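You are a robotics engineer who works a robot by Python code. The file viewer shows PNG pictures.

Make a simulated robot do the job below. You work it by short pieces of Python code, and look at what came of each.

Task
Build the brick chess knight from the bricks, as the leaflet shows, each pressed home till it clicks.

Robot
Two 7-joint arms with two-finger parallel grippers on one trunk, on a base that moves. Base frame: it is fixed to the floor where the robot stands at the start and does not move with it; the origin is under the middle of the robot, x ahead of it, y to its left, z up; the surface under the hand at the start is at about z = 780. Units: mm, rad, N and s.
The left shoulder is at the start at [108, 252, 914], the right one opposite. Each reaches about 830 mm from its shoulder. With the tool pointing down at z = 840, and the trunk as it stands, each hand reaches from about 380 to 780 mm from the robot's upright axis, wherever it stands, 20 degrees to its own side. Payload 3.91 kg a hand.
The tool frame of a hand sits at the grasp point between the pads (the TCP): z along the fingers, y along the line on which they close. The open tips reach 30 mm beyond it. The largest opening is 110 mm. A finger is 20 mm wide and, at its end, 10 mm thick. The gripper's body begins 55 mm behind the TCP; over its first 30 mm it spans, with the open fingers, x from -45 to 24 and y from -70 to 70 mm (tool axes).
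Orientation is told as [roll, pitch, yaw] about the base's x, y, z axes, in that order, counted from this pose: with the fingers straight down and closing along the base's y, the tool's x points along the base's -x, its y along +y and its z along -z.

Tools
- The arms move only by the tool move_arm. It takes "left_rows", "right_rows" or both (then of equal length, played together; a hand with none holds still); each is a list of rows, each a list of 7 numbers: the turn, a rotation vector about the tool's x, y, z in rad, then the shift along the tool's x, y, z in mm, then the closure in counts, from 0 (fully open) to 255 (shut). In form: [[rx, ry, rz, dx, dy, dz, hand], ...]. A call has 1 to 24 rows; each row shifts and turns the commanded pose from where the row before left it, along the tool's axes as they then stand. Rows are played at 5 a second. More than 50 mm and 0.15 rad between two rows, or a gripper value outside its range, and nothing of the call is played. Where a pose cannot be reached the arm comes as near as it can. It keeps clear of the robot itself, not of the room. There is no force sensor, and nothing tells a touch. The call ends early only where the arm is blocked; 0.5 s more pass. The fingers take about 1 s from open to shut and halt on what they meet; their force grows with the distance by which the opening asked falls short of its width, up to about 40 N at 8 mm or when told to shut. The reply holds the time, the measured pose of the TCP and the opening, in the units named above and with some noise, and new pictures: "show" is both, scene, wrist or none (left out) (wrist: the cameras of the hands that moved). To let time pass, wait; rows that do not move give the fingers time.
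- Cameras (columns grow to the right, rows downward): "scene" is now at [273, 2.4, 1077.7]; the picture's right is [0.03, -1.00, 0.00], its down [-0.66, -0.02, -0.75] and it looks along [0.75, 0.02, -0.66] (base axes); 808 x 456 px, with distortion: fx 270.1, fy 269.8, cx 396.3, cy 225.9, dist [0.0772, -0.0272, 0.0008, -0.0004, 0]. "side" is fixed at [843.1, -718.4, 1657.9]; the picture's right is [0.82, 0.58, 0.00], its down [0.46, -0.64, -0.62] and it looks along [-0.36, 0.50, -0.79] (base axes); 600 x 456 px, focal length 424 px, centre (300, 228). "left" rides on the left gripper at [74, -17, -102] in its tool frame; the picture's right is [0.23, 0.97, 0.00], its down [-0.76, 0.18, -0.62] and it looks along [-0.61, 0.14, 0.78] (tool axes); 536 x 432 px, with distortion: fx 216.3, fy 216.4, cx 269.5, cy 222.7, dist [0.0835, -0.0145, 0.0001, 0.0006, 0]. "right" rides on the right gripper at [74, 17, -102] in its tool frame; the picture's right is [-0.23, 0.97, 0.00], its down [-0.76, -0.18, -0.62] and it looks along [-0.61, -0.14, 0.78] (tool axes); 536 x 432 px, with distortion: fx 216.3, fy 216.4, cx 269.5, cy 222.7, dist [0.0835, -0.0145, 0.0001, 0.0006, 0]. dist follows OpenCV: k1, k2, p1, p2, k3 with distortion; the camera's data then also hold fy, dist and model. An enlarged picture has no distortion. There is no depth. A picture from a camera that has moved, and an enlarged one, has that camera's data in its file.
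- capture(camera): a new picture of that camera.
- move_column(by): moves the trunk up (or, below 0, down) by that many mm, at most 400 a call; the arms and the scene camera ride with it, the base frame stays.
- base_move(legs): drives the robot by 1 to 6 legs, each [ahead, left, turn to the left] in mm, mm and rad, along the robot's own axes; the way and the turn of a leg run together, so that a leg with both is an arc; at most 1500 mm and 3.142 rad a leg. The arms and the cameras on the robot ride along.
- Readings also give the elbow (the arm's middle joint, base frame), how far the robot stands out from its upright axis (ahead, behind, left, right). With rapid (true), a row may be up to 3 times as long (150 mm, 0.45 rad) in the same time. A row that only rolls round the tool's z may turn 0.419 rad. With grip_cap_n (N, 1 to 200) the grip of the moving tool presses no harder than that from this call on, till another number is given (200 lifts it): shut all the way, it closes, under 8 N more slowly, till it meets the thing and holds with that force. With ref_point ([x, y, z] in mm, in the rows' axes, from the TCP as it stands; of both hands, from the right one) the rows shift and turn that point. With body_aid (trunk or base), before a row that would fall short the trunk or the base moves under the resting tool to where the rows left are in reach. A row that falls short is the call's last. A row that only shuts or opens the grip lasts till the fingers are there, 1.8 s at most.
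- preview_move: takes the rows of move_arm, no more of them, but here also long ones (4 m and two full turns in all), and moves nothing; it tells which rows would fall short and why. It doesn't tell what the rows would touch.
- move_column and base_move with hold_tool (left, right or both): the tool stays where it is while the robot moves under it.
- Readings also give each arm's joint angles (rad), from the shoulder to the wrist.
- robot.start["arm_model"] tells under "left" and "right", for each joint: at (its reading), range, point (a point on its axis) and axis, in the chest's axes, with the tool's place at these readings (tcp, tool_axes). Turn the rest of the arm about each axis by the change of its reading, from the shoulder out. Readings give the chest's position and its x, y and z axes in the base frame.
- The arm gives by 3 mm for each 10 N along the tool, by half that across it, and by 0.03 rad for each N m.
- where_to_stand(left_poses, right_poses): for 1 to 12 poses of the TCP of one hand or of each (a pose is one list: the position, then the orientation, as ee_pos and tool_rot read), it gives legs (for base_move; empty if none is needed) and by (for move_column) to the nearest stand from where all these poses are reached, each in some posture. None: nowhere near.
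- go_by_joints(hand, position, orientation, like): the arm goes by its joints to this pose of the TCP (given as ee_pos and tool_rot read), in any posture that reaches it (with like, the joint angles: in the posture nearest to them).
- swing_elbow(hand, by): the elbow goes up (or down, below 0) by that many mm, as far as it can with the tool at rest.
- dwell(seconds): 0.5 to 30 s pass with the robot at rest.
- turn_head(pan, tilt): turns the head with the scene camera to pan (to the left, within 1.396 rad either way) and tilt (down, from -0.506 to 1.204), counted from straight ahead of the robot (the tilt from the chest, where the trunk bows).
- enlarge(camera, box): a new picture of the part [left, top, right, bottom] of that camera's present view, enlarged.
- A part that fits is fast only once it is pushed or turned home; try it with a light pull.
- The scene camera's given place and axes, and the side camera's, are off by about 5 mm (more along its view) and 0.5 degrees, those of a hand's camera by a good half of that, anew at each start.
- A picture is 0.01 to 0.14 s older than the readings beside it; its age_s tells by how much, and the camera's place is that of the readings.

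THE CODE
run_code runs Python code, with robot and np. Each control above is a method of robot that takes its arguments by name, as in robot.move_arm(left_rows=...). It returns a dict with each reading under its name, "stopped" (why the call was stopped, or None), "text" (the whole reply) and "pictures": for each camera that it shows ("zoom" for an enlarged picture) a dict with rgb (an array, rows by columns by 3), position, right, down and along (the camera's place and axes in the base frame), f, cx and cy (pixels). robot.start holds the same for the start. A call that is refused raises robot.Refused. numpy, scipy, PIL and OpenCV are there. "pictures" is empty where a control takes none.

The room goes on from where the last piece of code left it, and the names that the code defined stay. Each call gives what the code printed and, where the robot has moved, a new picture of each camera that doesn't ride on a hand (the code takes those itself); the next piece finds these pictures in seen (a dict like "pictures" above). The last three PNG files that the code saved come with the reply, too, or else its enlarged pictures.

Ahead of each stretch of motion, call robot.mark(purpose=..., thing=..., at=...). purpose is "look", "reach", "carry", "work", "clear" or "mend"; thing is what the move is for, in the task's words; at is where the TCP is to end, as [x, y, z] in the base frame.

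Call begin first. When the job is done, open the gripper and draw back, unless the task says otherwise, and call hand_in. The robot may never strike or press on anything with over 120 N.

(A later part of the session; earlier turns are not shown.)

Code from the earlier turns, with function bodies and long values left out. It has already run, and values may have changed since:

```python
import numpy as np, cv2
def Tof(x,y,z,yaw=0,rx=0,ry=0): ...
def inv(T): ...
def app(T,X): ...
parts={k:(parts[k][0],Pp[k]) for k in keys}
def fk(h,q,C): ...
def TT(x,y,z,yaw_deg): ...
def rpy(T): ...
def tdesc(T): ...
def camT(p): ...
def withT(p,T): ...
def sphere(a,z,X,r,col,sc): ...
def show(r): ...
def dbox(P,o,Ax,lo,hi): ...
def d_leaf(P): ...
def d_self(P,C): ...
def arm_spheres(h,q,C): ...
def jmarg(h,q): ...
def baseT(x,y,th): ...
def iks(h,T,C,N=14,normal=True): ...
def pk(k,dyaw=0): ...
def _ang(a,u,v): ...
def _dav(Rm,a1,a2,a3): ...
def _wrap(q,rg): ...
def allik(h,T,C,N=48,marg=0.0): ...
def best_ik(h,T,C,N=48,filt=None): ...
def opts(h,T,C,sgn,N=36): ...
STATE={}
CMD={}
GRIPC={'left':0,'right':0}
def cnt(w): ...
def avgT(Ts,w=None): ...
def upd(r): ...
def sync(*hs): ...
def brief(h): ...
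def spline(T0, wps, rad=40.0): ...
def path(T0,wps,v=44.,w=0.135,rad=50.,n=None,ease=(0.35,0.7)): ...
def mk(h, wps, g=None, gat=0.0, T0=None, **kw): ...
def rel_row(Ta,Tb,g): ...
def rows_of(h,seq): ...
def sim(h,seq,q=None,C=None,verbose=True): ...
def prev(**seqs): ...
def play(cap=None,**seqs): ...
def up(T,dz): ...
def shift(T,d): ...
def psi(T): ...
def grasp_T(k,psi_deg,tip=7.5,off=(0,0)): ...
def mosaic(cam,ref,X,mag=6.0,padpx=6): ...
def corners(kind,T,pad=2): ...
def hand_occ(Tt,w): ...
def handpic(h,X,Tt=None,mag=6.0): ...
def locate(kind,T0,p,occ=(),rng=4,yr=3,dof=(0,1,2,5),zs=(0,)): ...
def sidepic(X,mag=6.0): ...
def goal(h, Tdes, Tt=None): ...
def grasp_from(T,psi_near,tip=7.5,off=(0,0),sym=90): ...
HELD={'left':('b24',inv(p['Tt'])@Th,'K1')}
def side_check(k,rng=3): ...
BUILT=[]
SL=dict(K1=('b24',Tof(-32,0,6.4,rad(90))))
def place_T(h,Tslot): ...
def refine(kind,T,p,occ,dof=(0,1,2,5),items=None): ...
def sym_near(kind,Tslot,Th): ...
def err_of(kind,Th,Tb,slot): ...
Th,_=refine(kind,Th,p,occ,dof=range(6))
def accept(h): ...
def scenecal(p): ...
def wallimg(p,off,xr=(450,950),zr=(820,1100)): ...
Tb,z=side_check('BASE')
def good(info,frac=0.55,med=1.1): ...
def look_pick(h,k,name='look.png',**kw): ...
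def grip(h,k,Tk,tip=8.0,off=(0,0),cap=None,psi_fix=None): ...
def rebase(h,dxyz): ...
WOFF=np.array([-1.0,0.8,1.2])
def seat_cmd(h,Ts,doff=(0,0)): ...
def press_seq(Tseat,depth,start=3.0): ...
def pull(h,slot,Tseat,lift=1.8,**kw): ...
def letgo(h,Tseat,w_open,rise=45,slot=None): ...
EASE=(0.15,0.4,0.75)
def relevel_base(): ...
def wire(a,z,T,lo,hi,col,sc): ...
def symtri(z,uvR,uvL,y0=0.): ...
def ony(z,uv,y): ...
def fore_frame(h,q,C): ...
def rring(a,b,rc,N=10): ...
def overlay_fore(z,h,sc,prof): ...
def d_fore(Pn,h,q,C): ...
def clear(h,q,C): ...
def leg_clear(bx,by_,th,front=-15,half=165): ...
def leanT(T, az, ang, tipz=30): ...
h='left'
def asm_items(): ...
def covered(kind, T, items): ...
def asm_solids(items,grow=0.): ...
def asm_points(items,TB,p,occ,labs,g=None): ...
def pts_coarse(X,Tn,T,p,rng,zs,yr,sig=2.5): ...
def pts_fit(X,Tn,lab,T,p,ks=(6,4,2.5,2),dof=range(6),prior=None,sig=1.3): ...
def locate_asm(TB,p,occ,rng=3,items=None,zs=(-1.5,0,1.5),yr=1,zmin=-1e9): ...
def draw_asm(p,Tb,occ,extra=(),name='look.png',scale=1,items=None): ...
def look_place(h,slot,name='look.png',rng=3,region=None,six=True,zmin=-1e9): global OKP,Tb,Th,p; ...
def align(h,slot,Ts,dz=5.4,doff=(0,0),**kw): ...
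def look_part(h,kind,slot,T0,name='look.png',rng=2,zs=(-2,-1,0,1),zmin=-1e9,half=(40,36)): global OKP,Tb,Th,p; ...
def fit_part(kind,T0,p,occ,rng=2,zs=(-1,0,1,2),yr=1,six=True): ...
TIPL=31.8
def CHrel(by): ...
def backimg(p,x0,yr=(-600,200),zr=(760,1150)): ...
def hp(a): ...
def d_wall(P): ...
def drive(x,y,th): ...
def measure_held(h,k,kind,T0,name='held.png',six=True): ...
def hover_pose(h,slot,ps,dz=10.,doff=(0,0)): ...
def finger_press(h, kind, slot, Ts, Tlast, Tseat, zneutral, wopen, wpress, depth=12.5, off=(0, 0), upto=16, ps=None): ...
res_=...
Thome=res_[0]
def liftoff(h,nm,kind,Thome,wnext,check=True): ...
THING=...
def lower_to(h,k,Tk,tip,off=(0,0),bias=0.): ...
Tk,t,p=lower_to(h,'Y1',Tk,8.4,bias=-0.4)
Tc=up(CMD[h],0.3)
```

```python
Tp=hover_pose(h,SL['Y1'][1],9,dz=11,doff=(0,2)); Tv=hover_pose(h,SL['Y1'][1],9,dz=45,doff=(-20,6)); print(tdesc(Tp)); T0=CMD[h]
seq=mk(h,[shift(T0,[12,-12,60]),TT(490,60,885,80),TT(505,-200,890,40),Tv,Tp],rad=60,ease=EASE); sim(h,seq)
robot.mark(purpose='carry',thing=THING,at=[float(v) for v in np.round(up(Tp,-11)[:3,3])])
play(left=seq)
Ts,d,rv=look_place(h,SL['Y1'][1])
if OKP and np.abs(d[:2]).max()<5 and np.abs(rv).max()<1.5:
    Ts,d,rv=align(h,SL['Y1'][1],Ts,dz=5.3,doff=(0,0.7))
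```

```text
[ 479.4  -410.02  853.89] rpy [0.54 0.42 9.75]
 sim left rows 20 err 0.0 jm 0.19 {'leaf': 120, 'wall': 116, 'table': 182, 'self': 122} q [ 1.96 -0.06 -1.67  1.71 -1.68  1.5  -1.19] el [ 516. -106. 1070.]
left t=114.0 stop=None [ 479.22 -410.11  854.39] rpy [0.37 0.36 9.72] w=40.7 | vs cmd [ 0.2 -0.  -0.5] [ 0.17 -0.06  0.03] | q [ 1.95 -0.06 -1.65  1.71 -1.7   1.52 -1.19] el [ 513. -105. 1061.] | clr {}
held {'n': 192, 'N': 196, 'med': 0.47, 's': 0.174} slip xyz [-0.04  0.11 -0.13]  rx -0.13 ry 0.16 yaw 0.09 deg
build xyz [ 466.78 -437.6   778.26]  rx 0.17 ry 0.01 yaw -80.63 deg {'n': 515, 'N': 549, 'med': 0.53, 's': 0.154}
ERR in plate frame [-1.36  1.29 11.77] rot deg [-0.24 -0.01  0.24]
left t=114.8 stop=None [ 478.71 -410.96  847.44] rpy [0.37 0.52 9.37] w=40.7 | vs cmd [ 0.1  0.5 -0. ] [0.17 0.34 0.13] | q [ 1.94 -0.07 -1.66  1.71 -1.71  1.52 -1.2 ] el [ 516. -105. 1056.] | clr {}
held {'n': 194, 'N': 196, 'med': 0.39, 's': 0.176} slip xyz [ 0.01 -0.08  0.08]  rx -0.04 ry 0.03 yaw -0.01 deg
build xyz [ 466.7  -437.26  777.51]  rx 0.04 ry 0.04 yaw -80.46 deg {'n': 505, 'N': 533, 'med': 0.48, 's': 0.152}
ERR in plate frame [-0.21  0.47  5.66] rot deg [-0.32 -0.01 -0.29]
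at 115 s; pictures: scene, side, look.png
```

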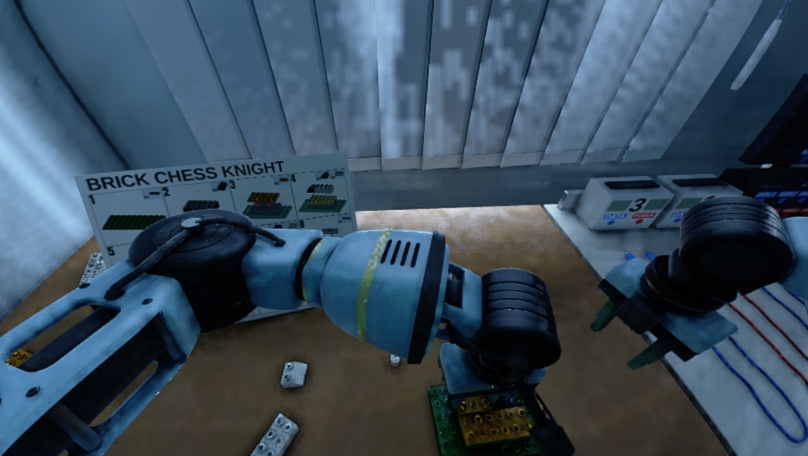

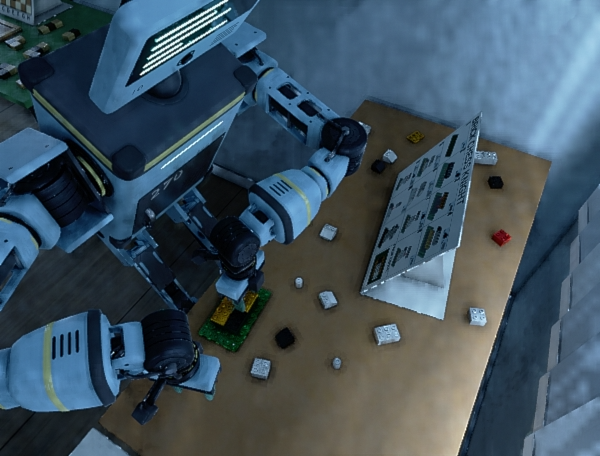

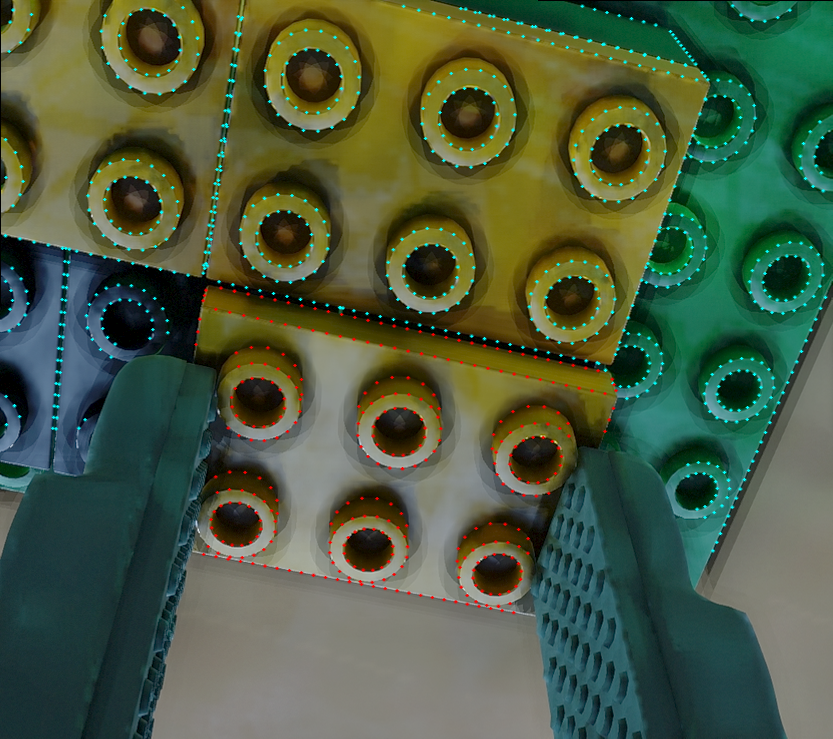

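```python
accept(h); Tseat=seat_cmd(h,Ts,(0,0.1))
robot.mark(purpose='work',thing=THING,at=[float(v) for v in np.round(Tseat[:3,3])])
play(left=press_seq(Tseat,13,4))
Ts,d,rv=look_place(h,SL['Y1'][1],rng=1.5)
```

```text
left t=116.2 stop=None [ 478.95 -411.69  841.6 ] rpy [ 0.06 -0.21  9.86] w=40.7 | vs cmd [ -0.6   0.1 -12.9] [ 0.49 -0.06 -0.07] | q [ 1.93 -0.07 -1.67  1.7  -1.73  1.51 -1.19] el [ 512. -104. 1055.] | clr {}
held {'n': 195, 'N': 197, 'med': 0.42, 's': 0.156} slip xyz [-0.06  0.11  0.22]  rx 0.11 ry 0.15 yaw -0.07 deg
build xyz [ 467.72 -437.88  778.05]  rx 0.02 ry -0.09 yaw -80.34 deg {'n': 481, 'N': 511, 'med': 0.53, 's': 0.154}
ERR in plate frame [ 0.01  0.31 -0.43] rot deg [ 0.54 -0.04  0.01]
at 116 s; pictures: scene, side, look.png
```

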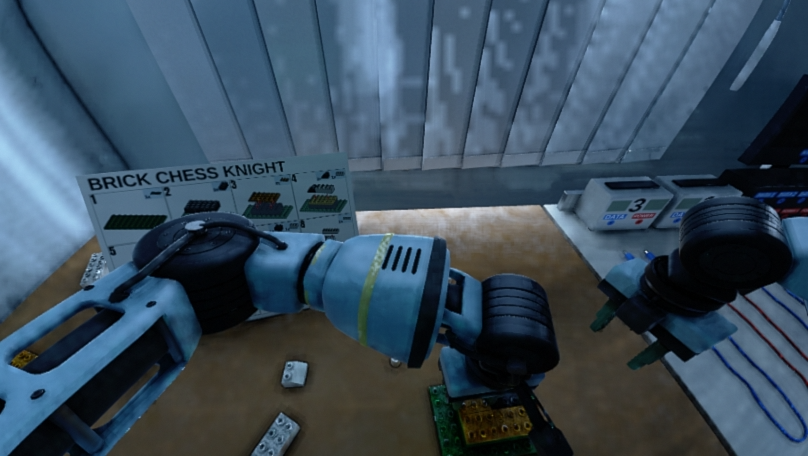

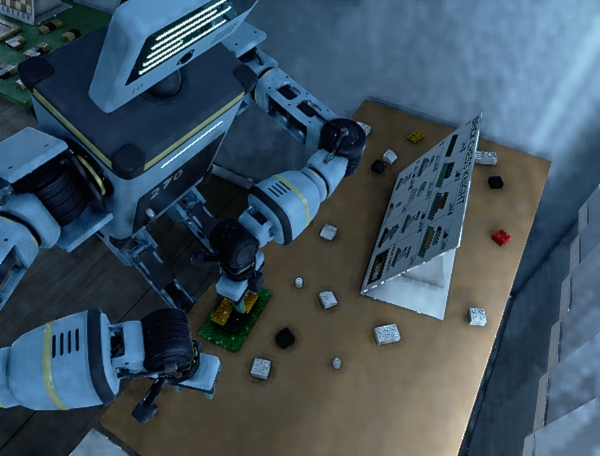

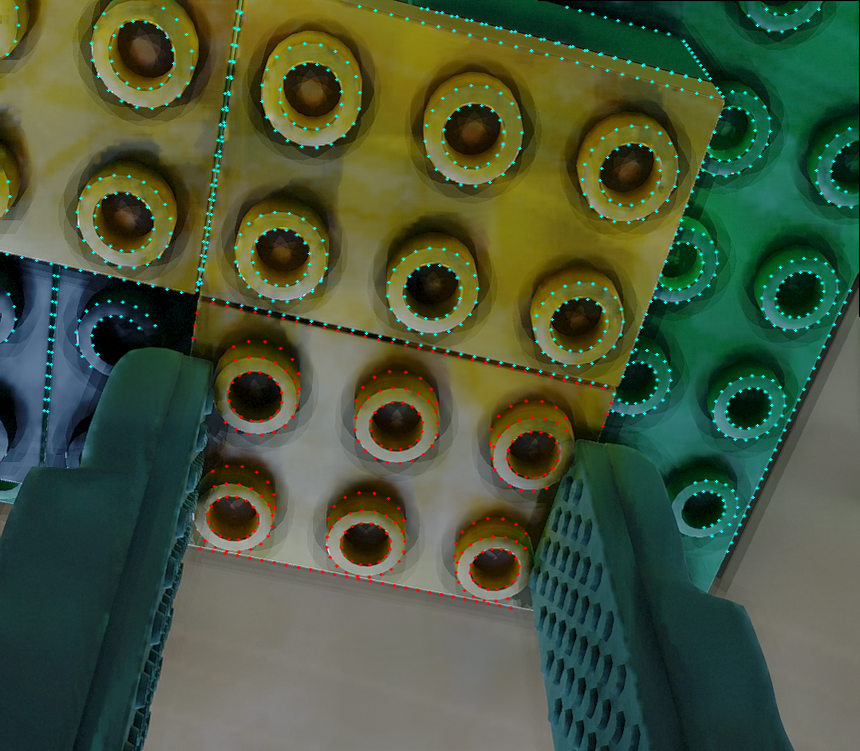

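```python
def pull(h,slot,Tseat,lift=1.8,**kw):
    accept(h); z0=CMD[h][2,3]-Tseat[2,3]; d0=err_of(HELD[h][0],Th,Tb,slot)[1][2]
    play(**{h:[(up(Tseat,z0*0.4),255),(up(Tseat,0),255),(up(Tseat,lift),255)]})
    zb=parts['BASE'][1][2,3]; Ts,d,rv=look_place(h,slot,rng=2,**kw); print('plate rose %.1f'%(Tb[2,3]-zb))
    return OKP and abs(d[2]-d0)<0.35 and d[2]<0.45
ok=pull(h,SL['Y1'][1],Tseat)
if ok:
    letgo(h,Tseat,52,rise=35); relevel_base()
    THING='last yellow 2x3 plate'
    Tg=shift(grasp_T('Y2',165.2,tip=8.4),WOFF)
    robot.mark(purpose='reach',thing=THING,at=[float(v) for v in np.round(Tg[:3,3])])
    seq=mk(h,[TT(500,-200,890,50),TT(490,100,890,115),shift(up(Tg,45),[-8,-30,0])@Tof(0,0,0,0.1),up(Tg,12)],g=cnt(56),rad=70,ease=EASE); sim(h,seq)
    play(left=seq)
    Tk,p=look_pick(h,'Y2'); print('tip',app(inv(Tk)@p['Tt'],[0,0,30]))
    if p['ok']: Tk,t,p=lower_to(h,'Y2',Tk,8.4,bias=-0.2)
```

```text
left t=117.3 stop=None [ 477.54 -412.13  842.98] rpy [ 0.32 -0.12  9.88] w=40.7 | vs cmd [ 0.9 -0.3  0.6] [ 0.24  0.02 -0.09] | q [ 1.96 -0.07 -1.68  1.71 -1.71  1.5  -1.18] el [ 517. -106. 1061.] | clr {}
held {'n': 193, 'N': 197, 'med': 0.44, 's': 0.168} slip xyz [ 0.04 -0.1   0.18]  rx -0.18 ry -0.01 yaw -0.01 deg
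build xyz [ 466.18 -438.1   779.3 ]  rx -0.03 ry 0.19 yaw -80.33 deg {'n': 455, 'N': 484, 'med': 0.45, 's': 0.154}
ERR in plate frame [ 0.01  0.23 -0.22] rot deg [ 0.32 -0.07  0.01]
plate rose 1.2
left t=118.9 stop=None [ 477.68 -411.27  876.94] rpy [ 0.27 -0.06  9.91] w=52.7 | vs cmd [ 0.6  0.6 -0.4] [ 0.28  0.08 -0.12] | q [ 2.   -0.07 -1.62  1.73 -1.65  1.54 -1.17] el [ 518. -108. 1080.] | clr {}
 sim left rows 25 err 0.0 jm 0.18 {'leaf': 62, 'wall': 60, 'table': 187, 'self': 119} q [ 1.92  1.5  -1.67  1.34 -1.52  1.32 -0.43] el [ 240.  274. 1094.]
left t=124.7 stop=None [526.95 355.03 826.85] rpy [  0.39  -0.11 165.23] w=55.7 | vs cmd [-1.1 -0.3  1.8] [-0.39 -0.11 -0.03] | q [ 1.73  1.49 -1.49  1.32 -1.53  1.32 -0.44] el [ 240.  273. 1097.] | clr {'wall': 59}
Y2 xyz [525.84 353.84 777.43]  rx 0.00 ry 0.00 yaw 75.33 deg {'n': 355, 'N': 405, 'med': 0.37, 's': 0.15} | moved [-3.   0.2  0.4]
tip [[ 1.23 -0.71 19.42]]
left t=125.8 stop=None [525.13 354.13 815.42] rpy [ -0.26   0.1  165.24] w=55.7 | vs cmd [-1.8 -0.3  1.9] [-0.13 -0.01  0.06] | q [ 1.71  1.5  -1.5   1.34 -1.53  1.28 -0.42] el [ 237.  276. 1094.] | clr {'wall': 62}
Y2 xyz [525.74 354.34 776.81]  rx 0.00 ry 0.00 yaw 75.35 deg {'n': 354, 'N': 404, 'med': 0.39, 's': 0.15} | moved [-0.1  0.5 -0.6]
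tip [-0.22  0.49  8.61]
at 126 s; pictures: scene, side, look.png
```

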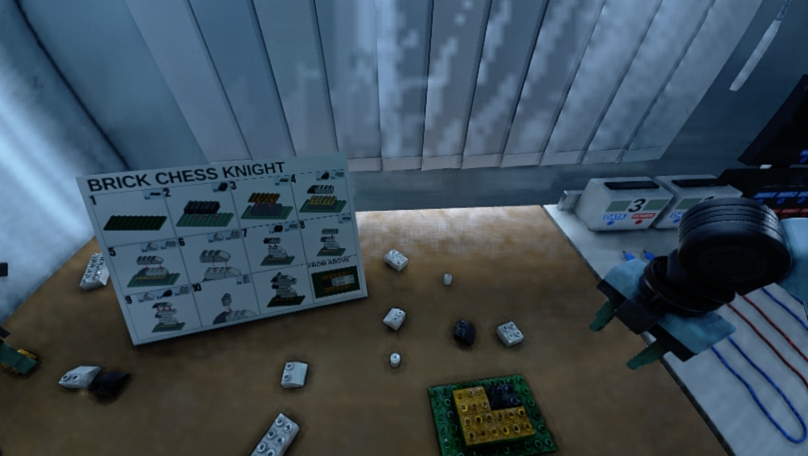

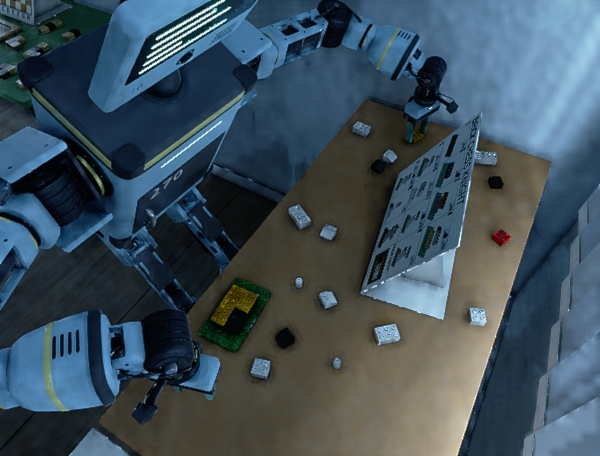

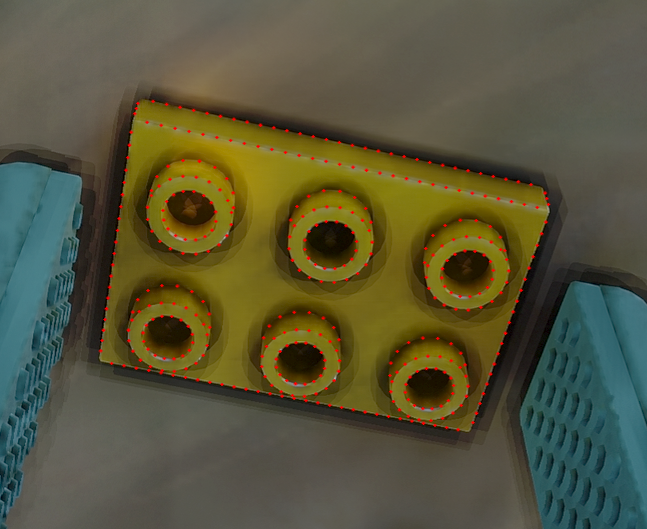

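```python
play(left=[(CMD[h],255)])
ok=measure_held(h,'Y2','p23',Tk); print('tip',app(inv(HELD[h][1]),[0,0,30]))
if ok and 39.5<STATE['leftw']<41.8:
    Tp=hover_pose(h,SL['Y2'][1],9,dz=13,doff=(2,2)); Tv=hover_pose(h,SL['Y2'][1],12,dz=45,doff=(-20,8)); print(tdesc(Tp)); T0=CMD[h]
    seq=mk(h,[shift(T0,[-8,-15,62]),TT(490,100,885,112),TT(505,-200,890,50),Tv,Tp],rad=60,ease=(0.25,0.65),w=0.145); sim(h,seq)
    robot.mark(purpose='carry',thing=THING,at=[float(v) for v in np.round(up(Tp,-10)[:3,3])])
    play(left=seq)
    Ts,d,rv=look_place(h,SL['Y2'][1])
    if OKP and np.abs(d[:2]).max()<5 and np.abs(rv).max()<1.5:
        Ts,d,rv=align(h,SL['Y2'][1],Ts,dz=5.3,doff=(0.7,0.7))
```

```text
left t=126.8 stop=None [525.07 354.13 815.36] rpy [ -0.26   0.1  165.24] w=40.9 | vs cmd [-1.9 -0.3  2. ] [-0.13 -0.01  0.06] | q [ 1.71  1.5  -1.5   1.34 -1.53  1.28 -0.42] el [ 237.  276. 1094.] | clr {'wall': 62}
held {'n': 183, 'N': 198, 'med': 0.24, 's': 0.146} in tool xyz [ -0.28   0.09 -38.71]  rx 0.51 ry 0.25 yaw -90.11 deg
tip [[0.05 0.36 8.7 ]]
[ 490.43 -460.3   856.  ] rpy [-0.25  0.51  9.77]
 sim left rows 25 err 0.0 jm 0.19 {'leaf': 68, 'wall': 64, 'table': 186, 'self': 125} q [ 1.88 -0.2  -1.58  1.5  -1.76  1.58 -1.27] el [ 502. -151. 1046.]
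left t=132.9 stop=None [ 488.63 -460.42  854.64] rpy [-0.27  0.63  9.53] w=40.9 | vs cmd [1.8 0.2 1.4] [0.02 0.12 0.24] | q [ 1.88 -0.2  -1.58  1.5  -1.76  1.58 -1.27] el [ 501. -153. 1048.] | clr {}
held {'n': 195, 'N': 198, 'med': 0.4, 's': 0.178} slip xyz [-0.02  0.08 -0.06]  rx 0.05 ry 0.06 yaw 0.01 deg
build xyz [ 466.98 -438.25  777.14]  rx -0.02 ry -0.11 yaw -80.38 deg {'n': 560, 'N': 605, 'med': 0.39, 's': 0.158}
ERR in plate frame [ 1.62  1.   13.1 ] rot deg [-0.04  0.14 -0.19]
left t=133.8 stop=None [ 489.   -459.08  848.66] rpy [-0.28  0.65 10.06] w=40.9 | vs cmd [ 0.9  0.4 -0.5] [-0.11  0.18 -0.1 ] | q [ 1.87 -0.2  -1.59  1.5  -1.77  1.57 -1.26] el [ 501. -150. 1046.] | clr {}
held {'n': 196, 'N': 198, 'med': 0.36, 's': 0.176} slip xyz [ 0.03 -0.05  0.09]  rx 0.06 ry -0.09 yaw -0.04 deg
build xyz [ 466.6  -437.92  778.17]  rx -0.04 ry -0.07 yaw -80.37 deg {'n': 555, 'N': 577, 'med': 0.44, 's': 0.162}
ERR in plate frame [0.78 1.84 6.2 ] rot deg [0.01 0.   0.28]
at 134 s; pictures: scene, side, held.png, look.png
```

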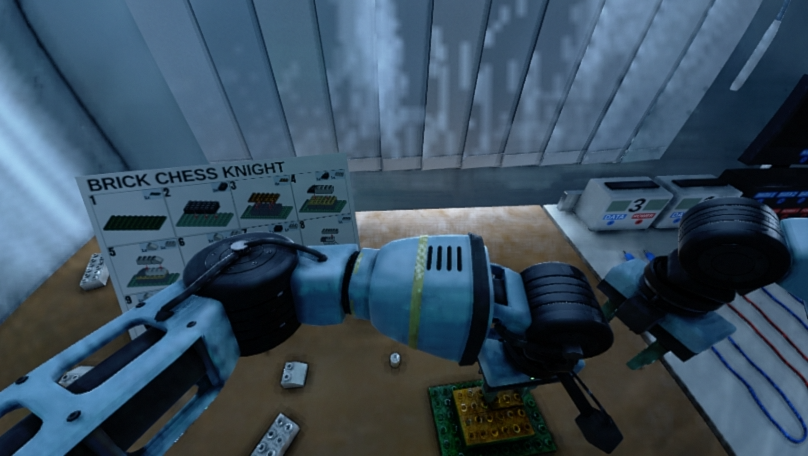

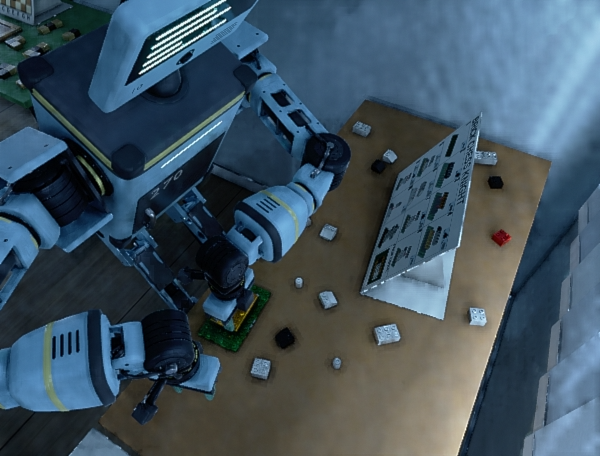

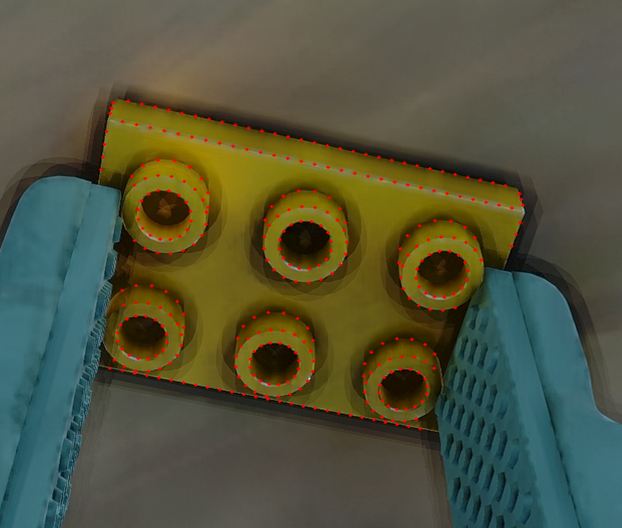

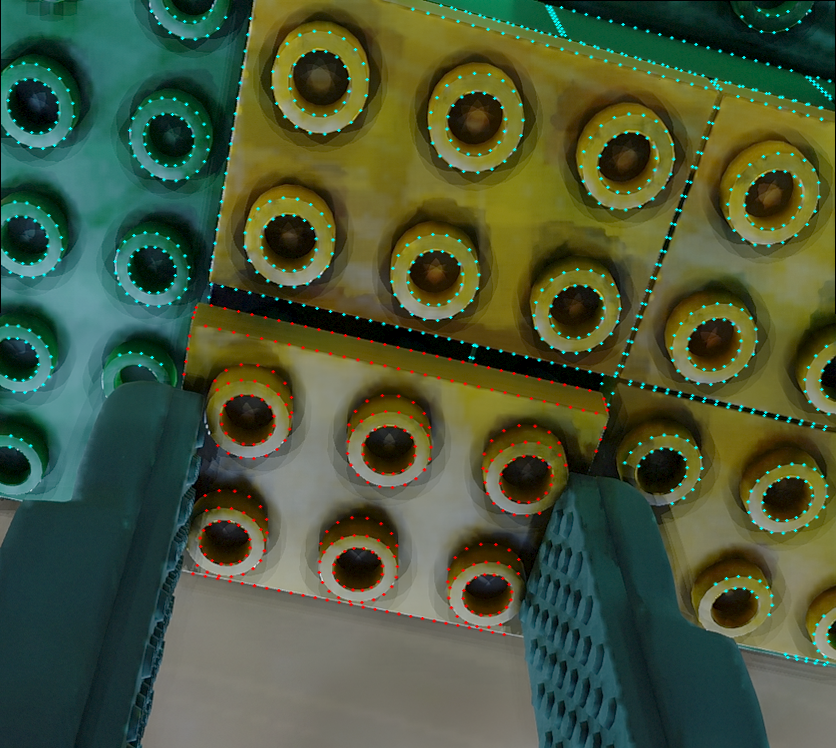

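```python
accept(h); Tseat=seat_cmd(h,Ts,(0.1,0.1))
robot.mark(purpose='work',thing=THING,at=[float(v) for v in np.round(Tseat[:3,3])])
Tm=avgT([CMD[h],up(Tseat,5.4)]); Tm[2,3]=Tseat[2,3]+5.3
play(left=[(Tm,255)]+[(up(Tseat,z),255) for z in(5.0,4.6,2.5,0.3)])
Ts,d,rv=look_place(h,SL['Y2'][1],rng=1.5)
if OKP and np.abs(d[:2]).max()<0.6 and d[2]<3.7:
    accept(h); res_=finger_press(h,'p23',SL['Y2'][1],Ts,Th.copy(),Tseat,d[2]+0.1,48,24)
```

```text
left t=135.0 stop=None [ 488.5  -458.36  846.21] rpy [-0.17  0.64  9.97] w=40.9 | vs cmd [-0.4  0.6 -3.9] [-0.22  0.16 -0.29] | q [ 1.86 -0.2  -1.6   1.5  -1.77  1.57 -1.26] el [ 501. -150. 1042.] | clr {}
held {'n': 198, 'N': 198, 'med': 0.44, 's': 0.167} slip xyz [ 0.    0.02 -0.06]  rx -0.12 ry -0.03 yaw -0.01 deg
build xyz [ 467.29 -437.34  778.15]  rx -0.08 ry -0.11 yaw -80.37 deg {'n': 535, 'N': 558, 'med': 0.48, 's': 0.156}
ERR in plate frame [0.37 0.69 3.7 ] rot deg [-0.06  0.13  0.18]
at 135 s; pictures: scene, side, look.png
```

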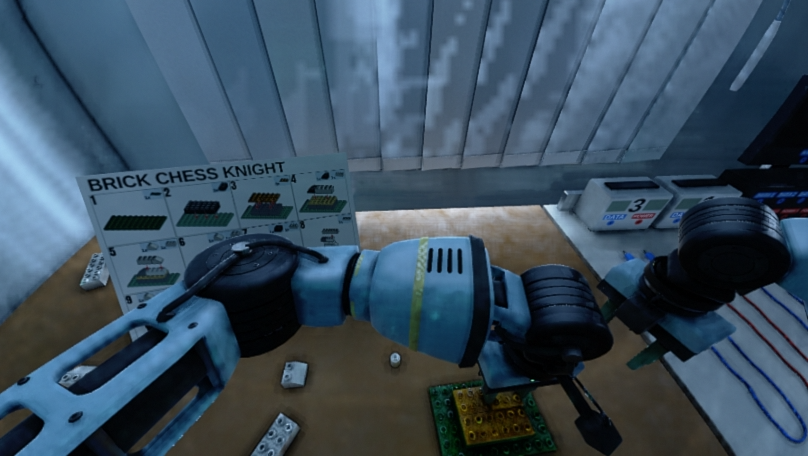

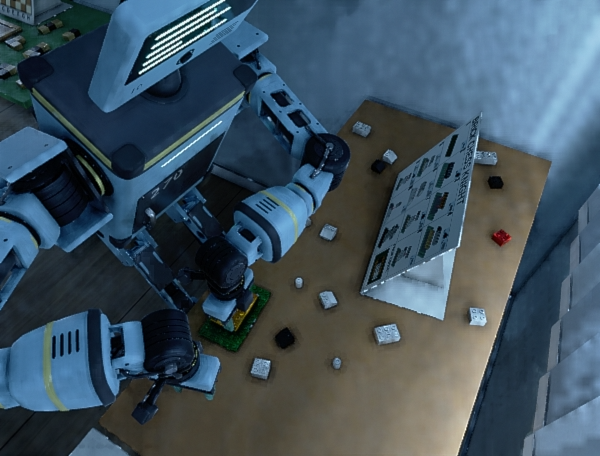

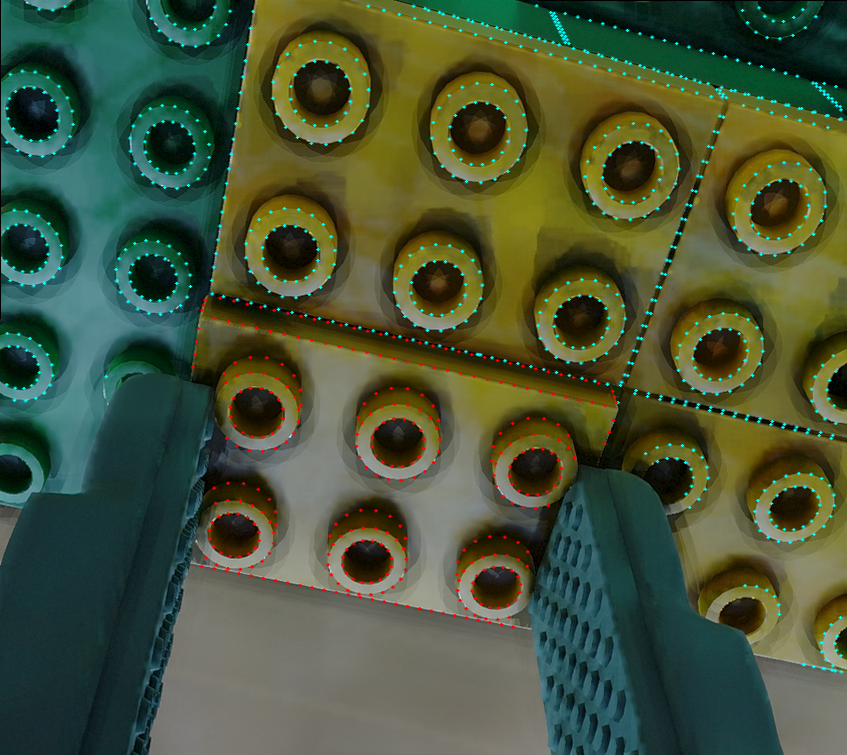

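```python
accept(h); Rb=Tb[:3,:3]
Tseat=shift(Tseat,Rb@np.array([-0.5,-0.9,0]))
play(left=[(up(Tseat,z),255) for z in(3.6,3.6,2,0.3)])
Ts,d,rv=look_place(h,SL['Y2'][1],rng=1.5)
if OKP and np.abs(d[:2]).max()<0.5 and d[2]<3.7:
    accept(h); res_=finger_press(h,'p23',SL['Y2'][1],Ts,Th.copy(),Tseat,d[2]+0.1,48,24)
```

```text
left t=136.1 stop=None [ 486.94 -458.02  846.33] rpy [-0.04  0.49  9.96] w=40.9 | vs cmd [ 0.2  0.7 -4.1] [-0.35  0.01 -0.28] | q [ 1.86 -0.2  -1.6   1.51 -1.77  1.57 -1.26] el [ 501. -150. 1042.] | clr {}
held {'n': 195, 'N': 198, 'med': 0.39, 's': 0.168} slip xyz [ 0.02 -0.1   0.13]  rx -0.10 ry 0.04 yaw 0.02 deg
build xyz [ 465.9  -436.86  778.28]  rx 0.05 ry 0.00 yaw -80.32 deg {'n': 501, 'N': 527, 'med': 0.42, 's': 0.154}
ERR in plate frame [0.38 0.55 3.84] rot deg [-0.15  0.18  0.15]
at 136 s; pictures: scene, side, look.png
```

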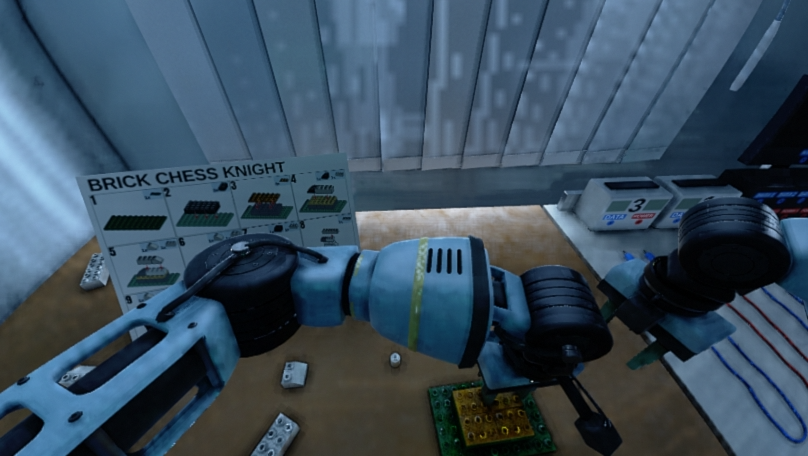

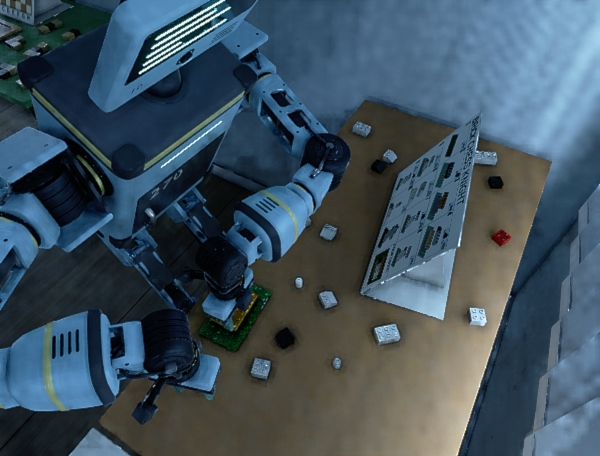

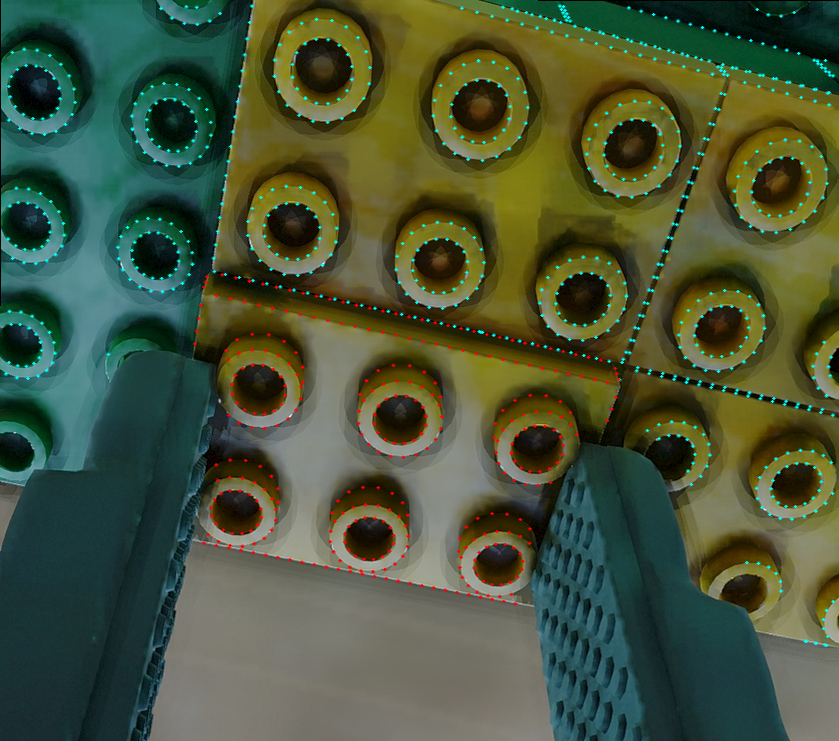

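```python
accept(h); res_=finger_press(h,'p23',SL['Y2'][1],Ts,Th.copy(),Tseat,4.0,48,24)
```

```text
left t=138.7 stop=None [ 485.94 -458.06  854.81] rpy [-0.06 -0.03 10.2 ] w=25.6 | vs cmd [-0.1  0.4 -0.9] [ 0.06 -0.03 -0.24] | q [ 1.88 -0.2  -1.59  1.52 -1.77  1.58 -1.24] el [ 503. -152. 1047.] | clr {}
part {'n': 184, 'N': 208, 'med': 0.35, 's': 0.155} in tool xyz [  0.51   0.23 -46.8 ]  rx -0.05 ry 0.29 yaw -90.44 deg
build xyz [ 466.7  -436.84  778.49]  rx 0.03 ry -0.01 yaw -80.19 deg {'n': 649, 'N': 674, 'med': 0.41, 's': 0.168}
ERR in plate frame [ 0.   -0.11  3.91] rot deg [-0.04  0.24 -0.05]
NOT PRESSED
at 139 s; pictures: scene, side, look.png
```

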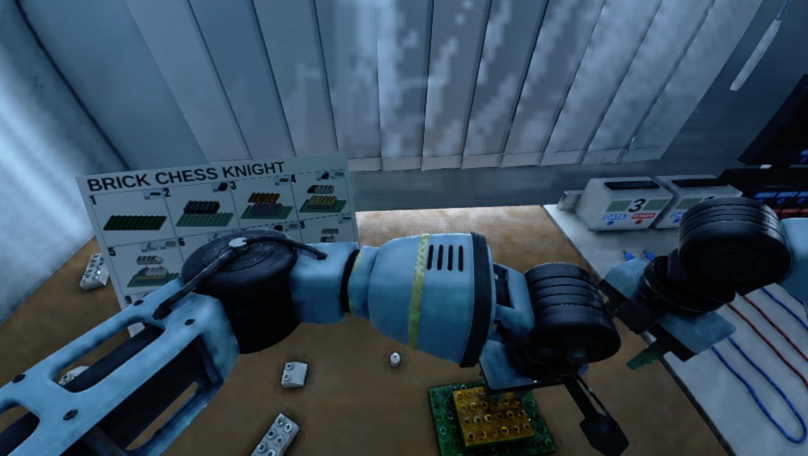

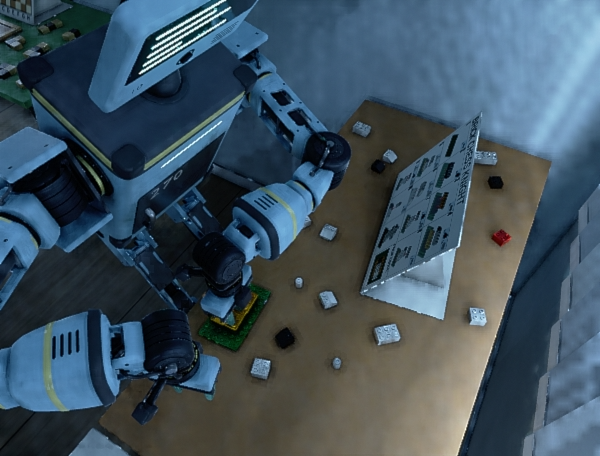

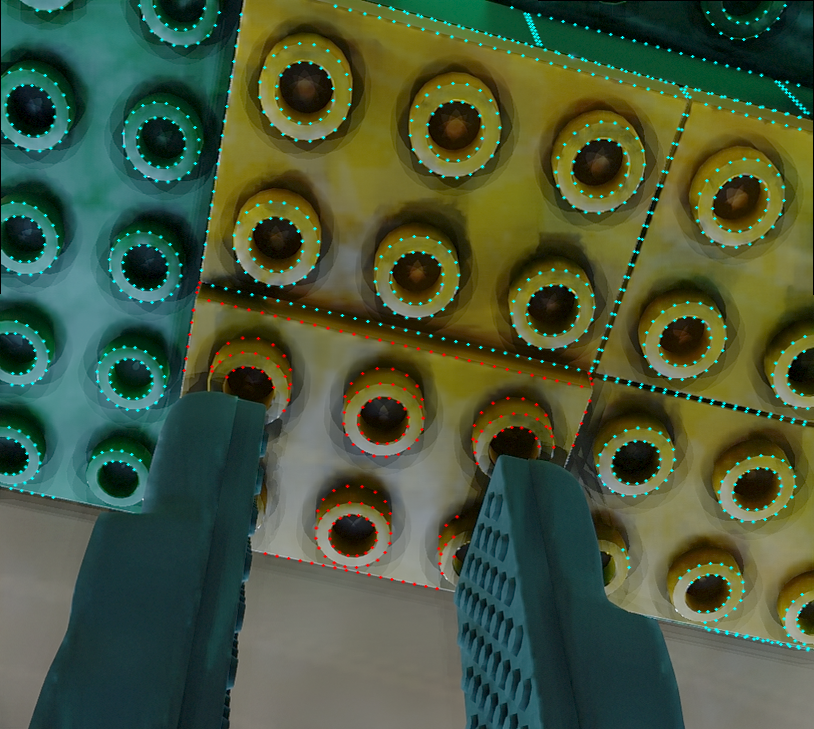

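```python
parts['BASE']=('base',Tb); Ts2=sym_near('p23',Tb@SL['Y2'][1],Th)
Thome=goal(h,TT(*(Ts2@Tof(0,0,10.2+TIPL))[:3,3],psi(STATE[h]))); gp=GRIPC[h]
play(left=[(up(Thome,z),gp) for z in(5,1.5,-3,-7,-10.5,-12.5)])
Ts,d,rv=look_part(h,'p23',SL['Y2'][1],Ts2,zs=(-1,0,1,2,3))
```

```text
left t=140.1 stop=None [ 486.05 -457.69  845.77] rpy [-0.15 -0.15 10.25] w=25.2 | vs cmd [  0.3   0.6 -13.1] [ 0.21 -0.18 -0.29] | q [ 1.87 -0.2  -1.6   1.51 -1.78  1.57 -1.25] el [ 499. -149. 1041.] | clr {}
part {'n': 130, 'N': 131, 'med': 0.31, 's': 0.169} in tool xyz [ -0.54  -0.04 -42.27]  rx -0.06 ry 0.09 yaw -90.41 deg
build xyz [ 465.8  -437.03  777.86]  rx 0.00 ry -0.03 yaw -80.15 deg {'n': 610, 'N': 635, 'med': 0.47, 's': 0.16}
ERR in plate frame [-0.01 -0.    0.03] rot deg [ 0.09 -0.03 -0.01]
at 140 s; pictures: scene, side, look.png
```

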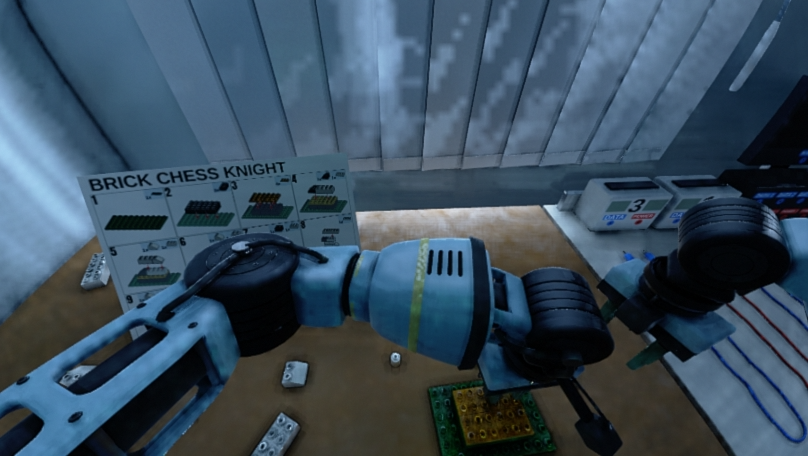

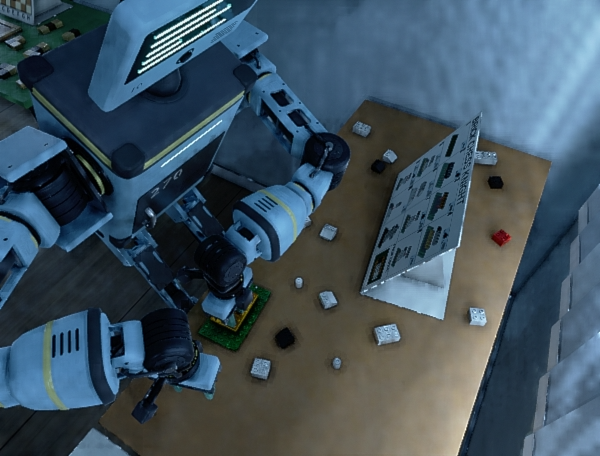

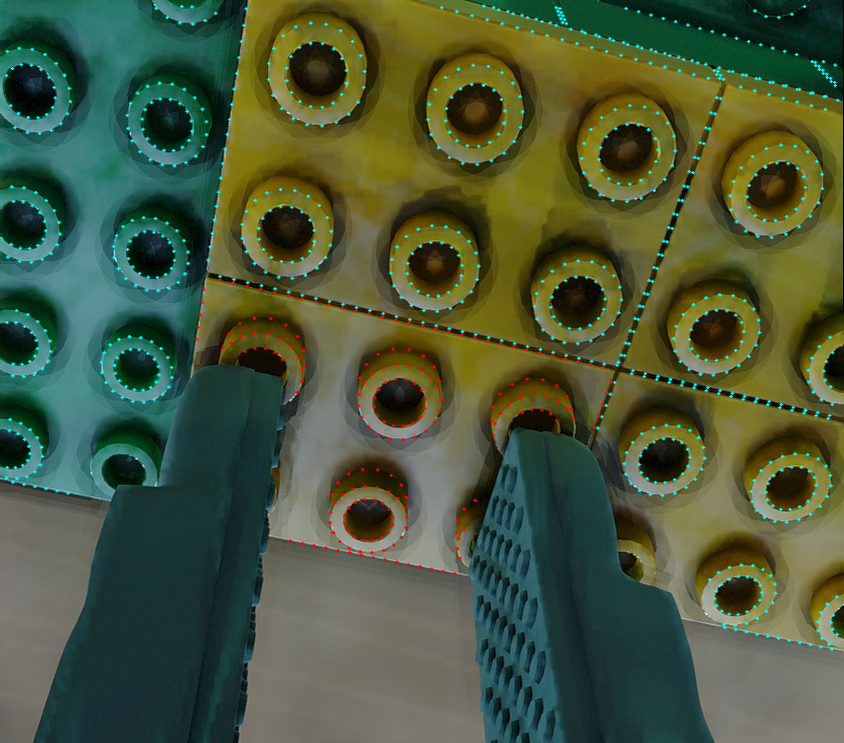

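```python
Z0=31.9; LZ=lambda k:Z0+19.2*k
SL.update(KS1=('slope',Tof(-32,0,LZ(0),np.pi)),W24=('b24',Tof(16,0,LZ(0))),W23a=('b23',Tof(-8,0,LZ(1))),WS3=('slope',Tof(32,0,LZ(1))),
 W22a=('b22',Tof(-16,0,LZ(2))),WS1=('slope',Tof(16,0,LZ(2))),K22=('b22',Tof(-32,0,LZ(3))),W23b=('b23',Tof(8,0,LZ(3))),W26=('b26',Tof(16,0,LZ(4))),
 KS2=('slope',Tof(-32,0,LZ(5),np.pi)),W22b=('b22',Tof(0,0,LZ(5))),WS2=('slope',Tof(32,0,LZ(5))),R1=('round',Tof(-8,-8,LZ(6))),R2=('round',Tof(-8,8,LZ(6))))
WOFF=np.array([-1.5,0.8,1.2])
def grip(h,k,Tk,tip=9.5,off=(0,0),cap=200,lean=None):
    kind=parts[k][0]; Td=grasp_from(Tk,psi(STATE[h]),tip=tip,off=off)
    if kind=='round': Td=TT(*Td[:3,3],psi(STATE[h]))
    if lean: Td=leanT(Td,*lean)
    Tc=goal(h,Td); Tc[2,3]+=0.6*(STATE[h][2,3]-CMD[h][2,3])
    seq=mk(h,[up(Tc,12),Tc],v=12,rad=6,ease=(0.6,))+[(Tc,255)]
    r=play(cap=cap,**{h:seq}); parts[k]=(kind,Tk); ok=measure_held(h,k,kind,Tk); print('tip',app(inv(HELD[h][1]),[0,0,30]))
    return ok
def fetch(h,k,ps,via,wopen,tip=9.5,off=(0,0),other=None,hov=26,cap=200,**kw):
    Tg=shift(grasp_T(k,ps,tip=tip,off=off),WOFF)
    robot.mark(purpose='reach',thing=THING,at=[float(v) for v in np.round(Tg[:3,3])])
    seq=mk(h,list(via(Tg))+[up(Tg,hov)],g=cnt(wopen),rad=70,ease=EASE,**kw); sim(h,seq)
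    seqs={h:seq}
    if other: seqs.update(other)
    r=play(**seqs)
    if r['stopped']: return False
    Tk,p=look_pick(h,k)
    if not p['ok']: print('BAD FIT'); return False
    return grip(h,k,Tk,tip,off,cap)
if liftoff(h,'Y2','p23',Thome,44):
    THING='black slope of step 4'
    side_check('KS1')
    ok=fetch(h,'KS1',-2.3,lambda Tg:[TT(505,-200,890,5),shift(up(Tg,60),[-3,-35,0])],44,off=(-3,0))
```

```text
left t=141.3 stop=None [ 485.55 -457.71  878.4 ] rpy [-0.07  0.27 10.19] w=44.3 | vs cmd [ 0.8  0.6 -1.2] [ 0.13  0.24 -0.23] | q [ 1.92 -0.2  -1.55  1.54 -1.73  1.61 -1.24] el [ 506. -149. 1060.] | clr {}
part {'n': 216, 'N': 216, 'med': 0.33, 's': 0.19} in tool xyz [  0.18  -0.29 -74.1 ]  rx 0.22 ry -0.05 yaw -90.40 deg
build xyz [ 465.68 -437.19  778.5 ]  rx 0.01 ry -0.03 yaw -80.20 deg {'n': 662, 'N': 677, 'med': 0.36, 's': 0.174}
ERR in plate frame [ 0.   -0.09  0.19] rot deg [-0.06 -0.09 -0.01]
side KS1 xyz [500.26 163.11 777.  ]  rx 0.00 ry 0.00 yaw -1.92 deg {'n': 225, 'N': 248, 'med': 0.33, 'g': {}, 's': 0.14} moved [0. 0. 0.]
 sim left rows 18 err 0.0 jm 0.20 {'leaf': 84, 'wall': 121, 'table': 202, 'self': 130} q [ 1.83  1.57 -1.57  2.04 -1.68  1.35 -2.7 ] el [ 217.  277. 1103.]
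left t=145.3 stop=None [493.39 164.52 843.2 ] rpy [-0.01  0.24 -2.42] w=44.3 | vs cmd [2.4 0.4 0.5] [0.01 0.24 0.12] | q [ 1.76  1.57 -1.49  2.05 -1.68  1.36 -2.7 ] el [ 214.  279. 1101.] | clr {}
KS1 xyz [498.38 163.4  778.87]  rx 0.00 ry 0.00 yaw -2.07 deg {'n': 192, 'N': 242, 'med': 0.52, 's': 0.113} | moved [-1.8  0.3  1.9]
left t=146.8 stop=None [495.66 163.28 818.65] rpy [ 0.04 -0.46 -1.96] w=30.2 | vs cmd [ 2.2  0.2 -0.1] [-0.03 -0.22  0.02] | q [ 1.72  1.55 -1.52  2.03 -1.72  1.29 -2.68] el [ 222.  275. 1096.] | clr {'leaf': 74}
held {'n': 141, 'N': 178, 'med': 0.35, 's': 0.107} in tool xyz [  3.78  -0.17 -39.86]  rx -0.63 ry -0.51 yaw -0.41 deg
tip [[-3.7   0.04  9.9 ]]
at 147 s; pictures: scene, side, look.png, held.png
```

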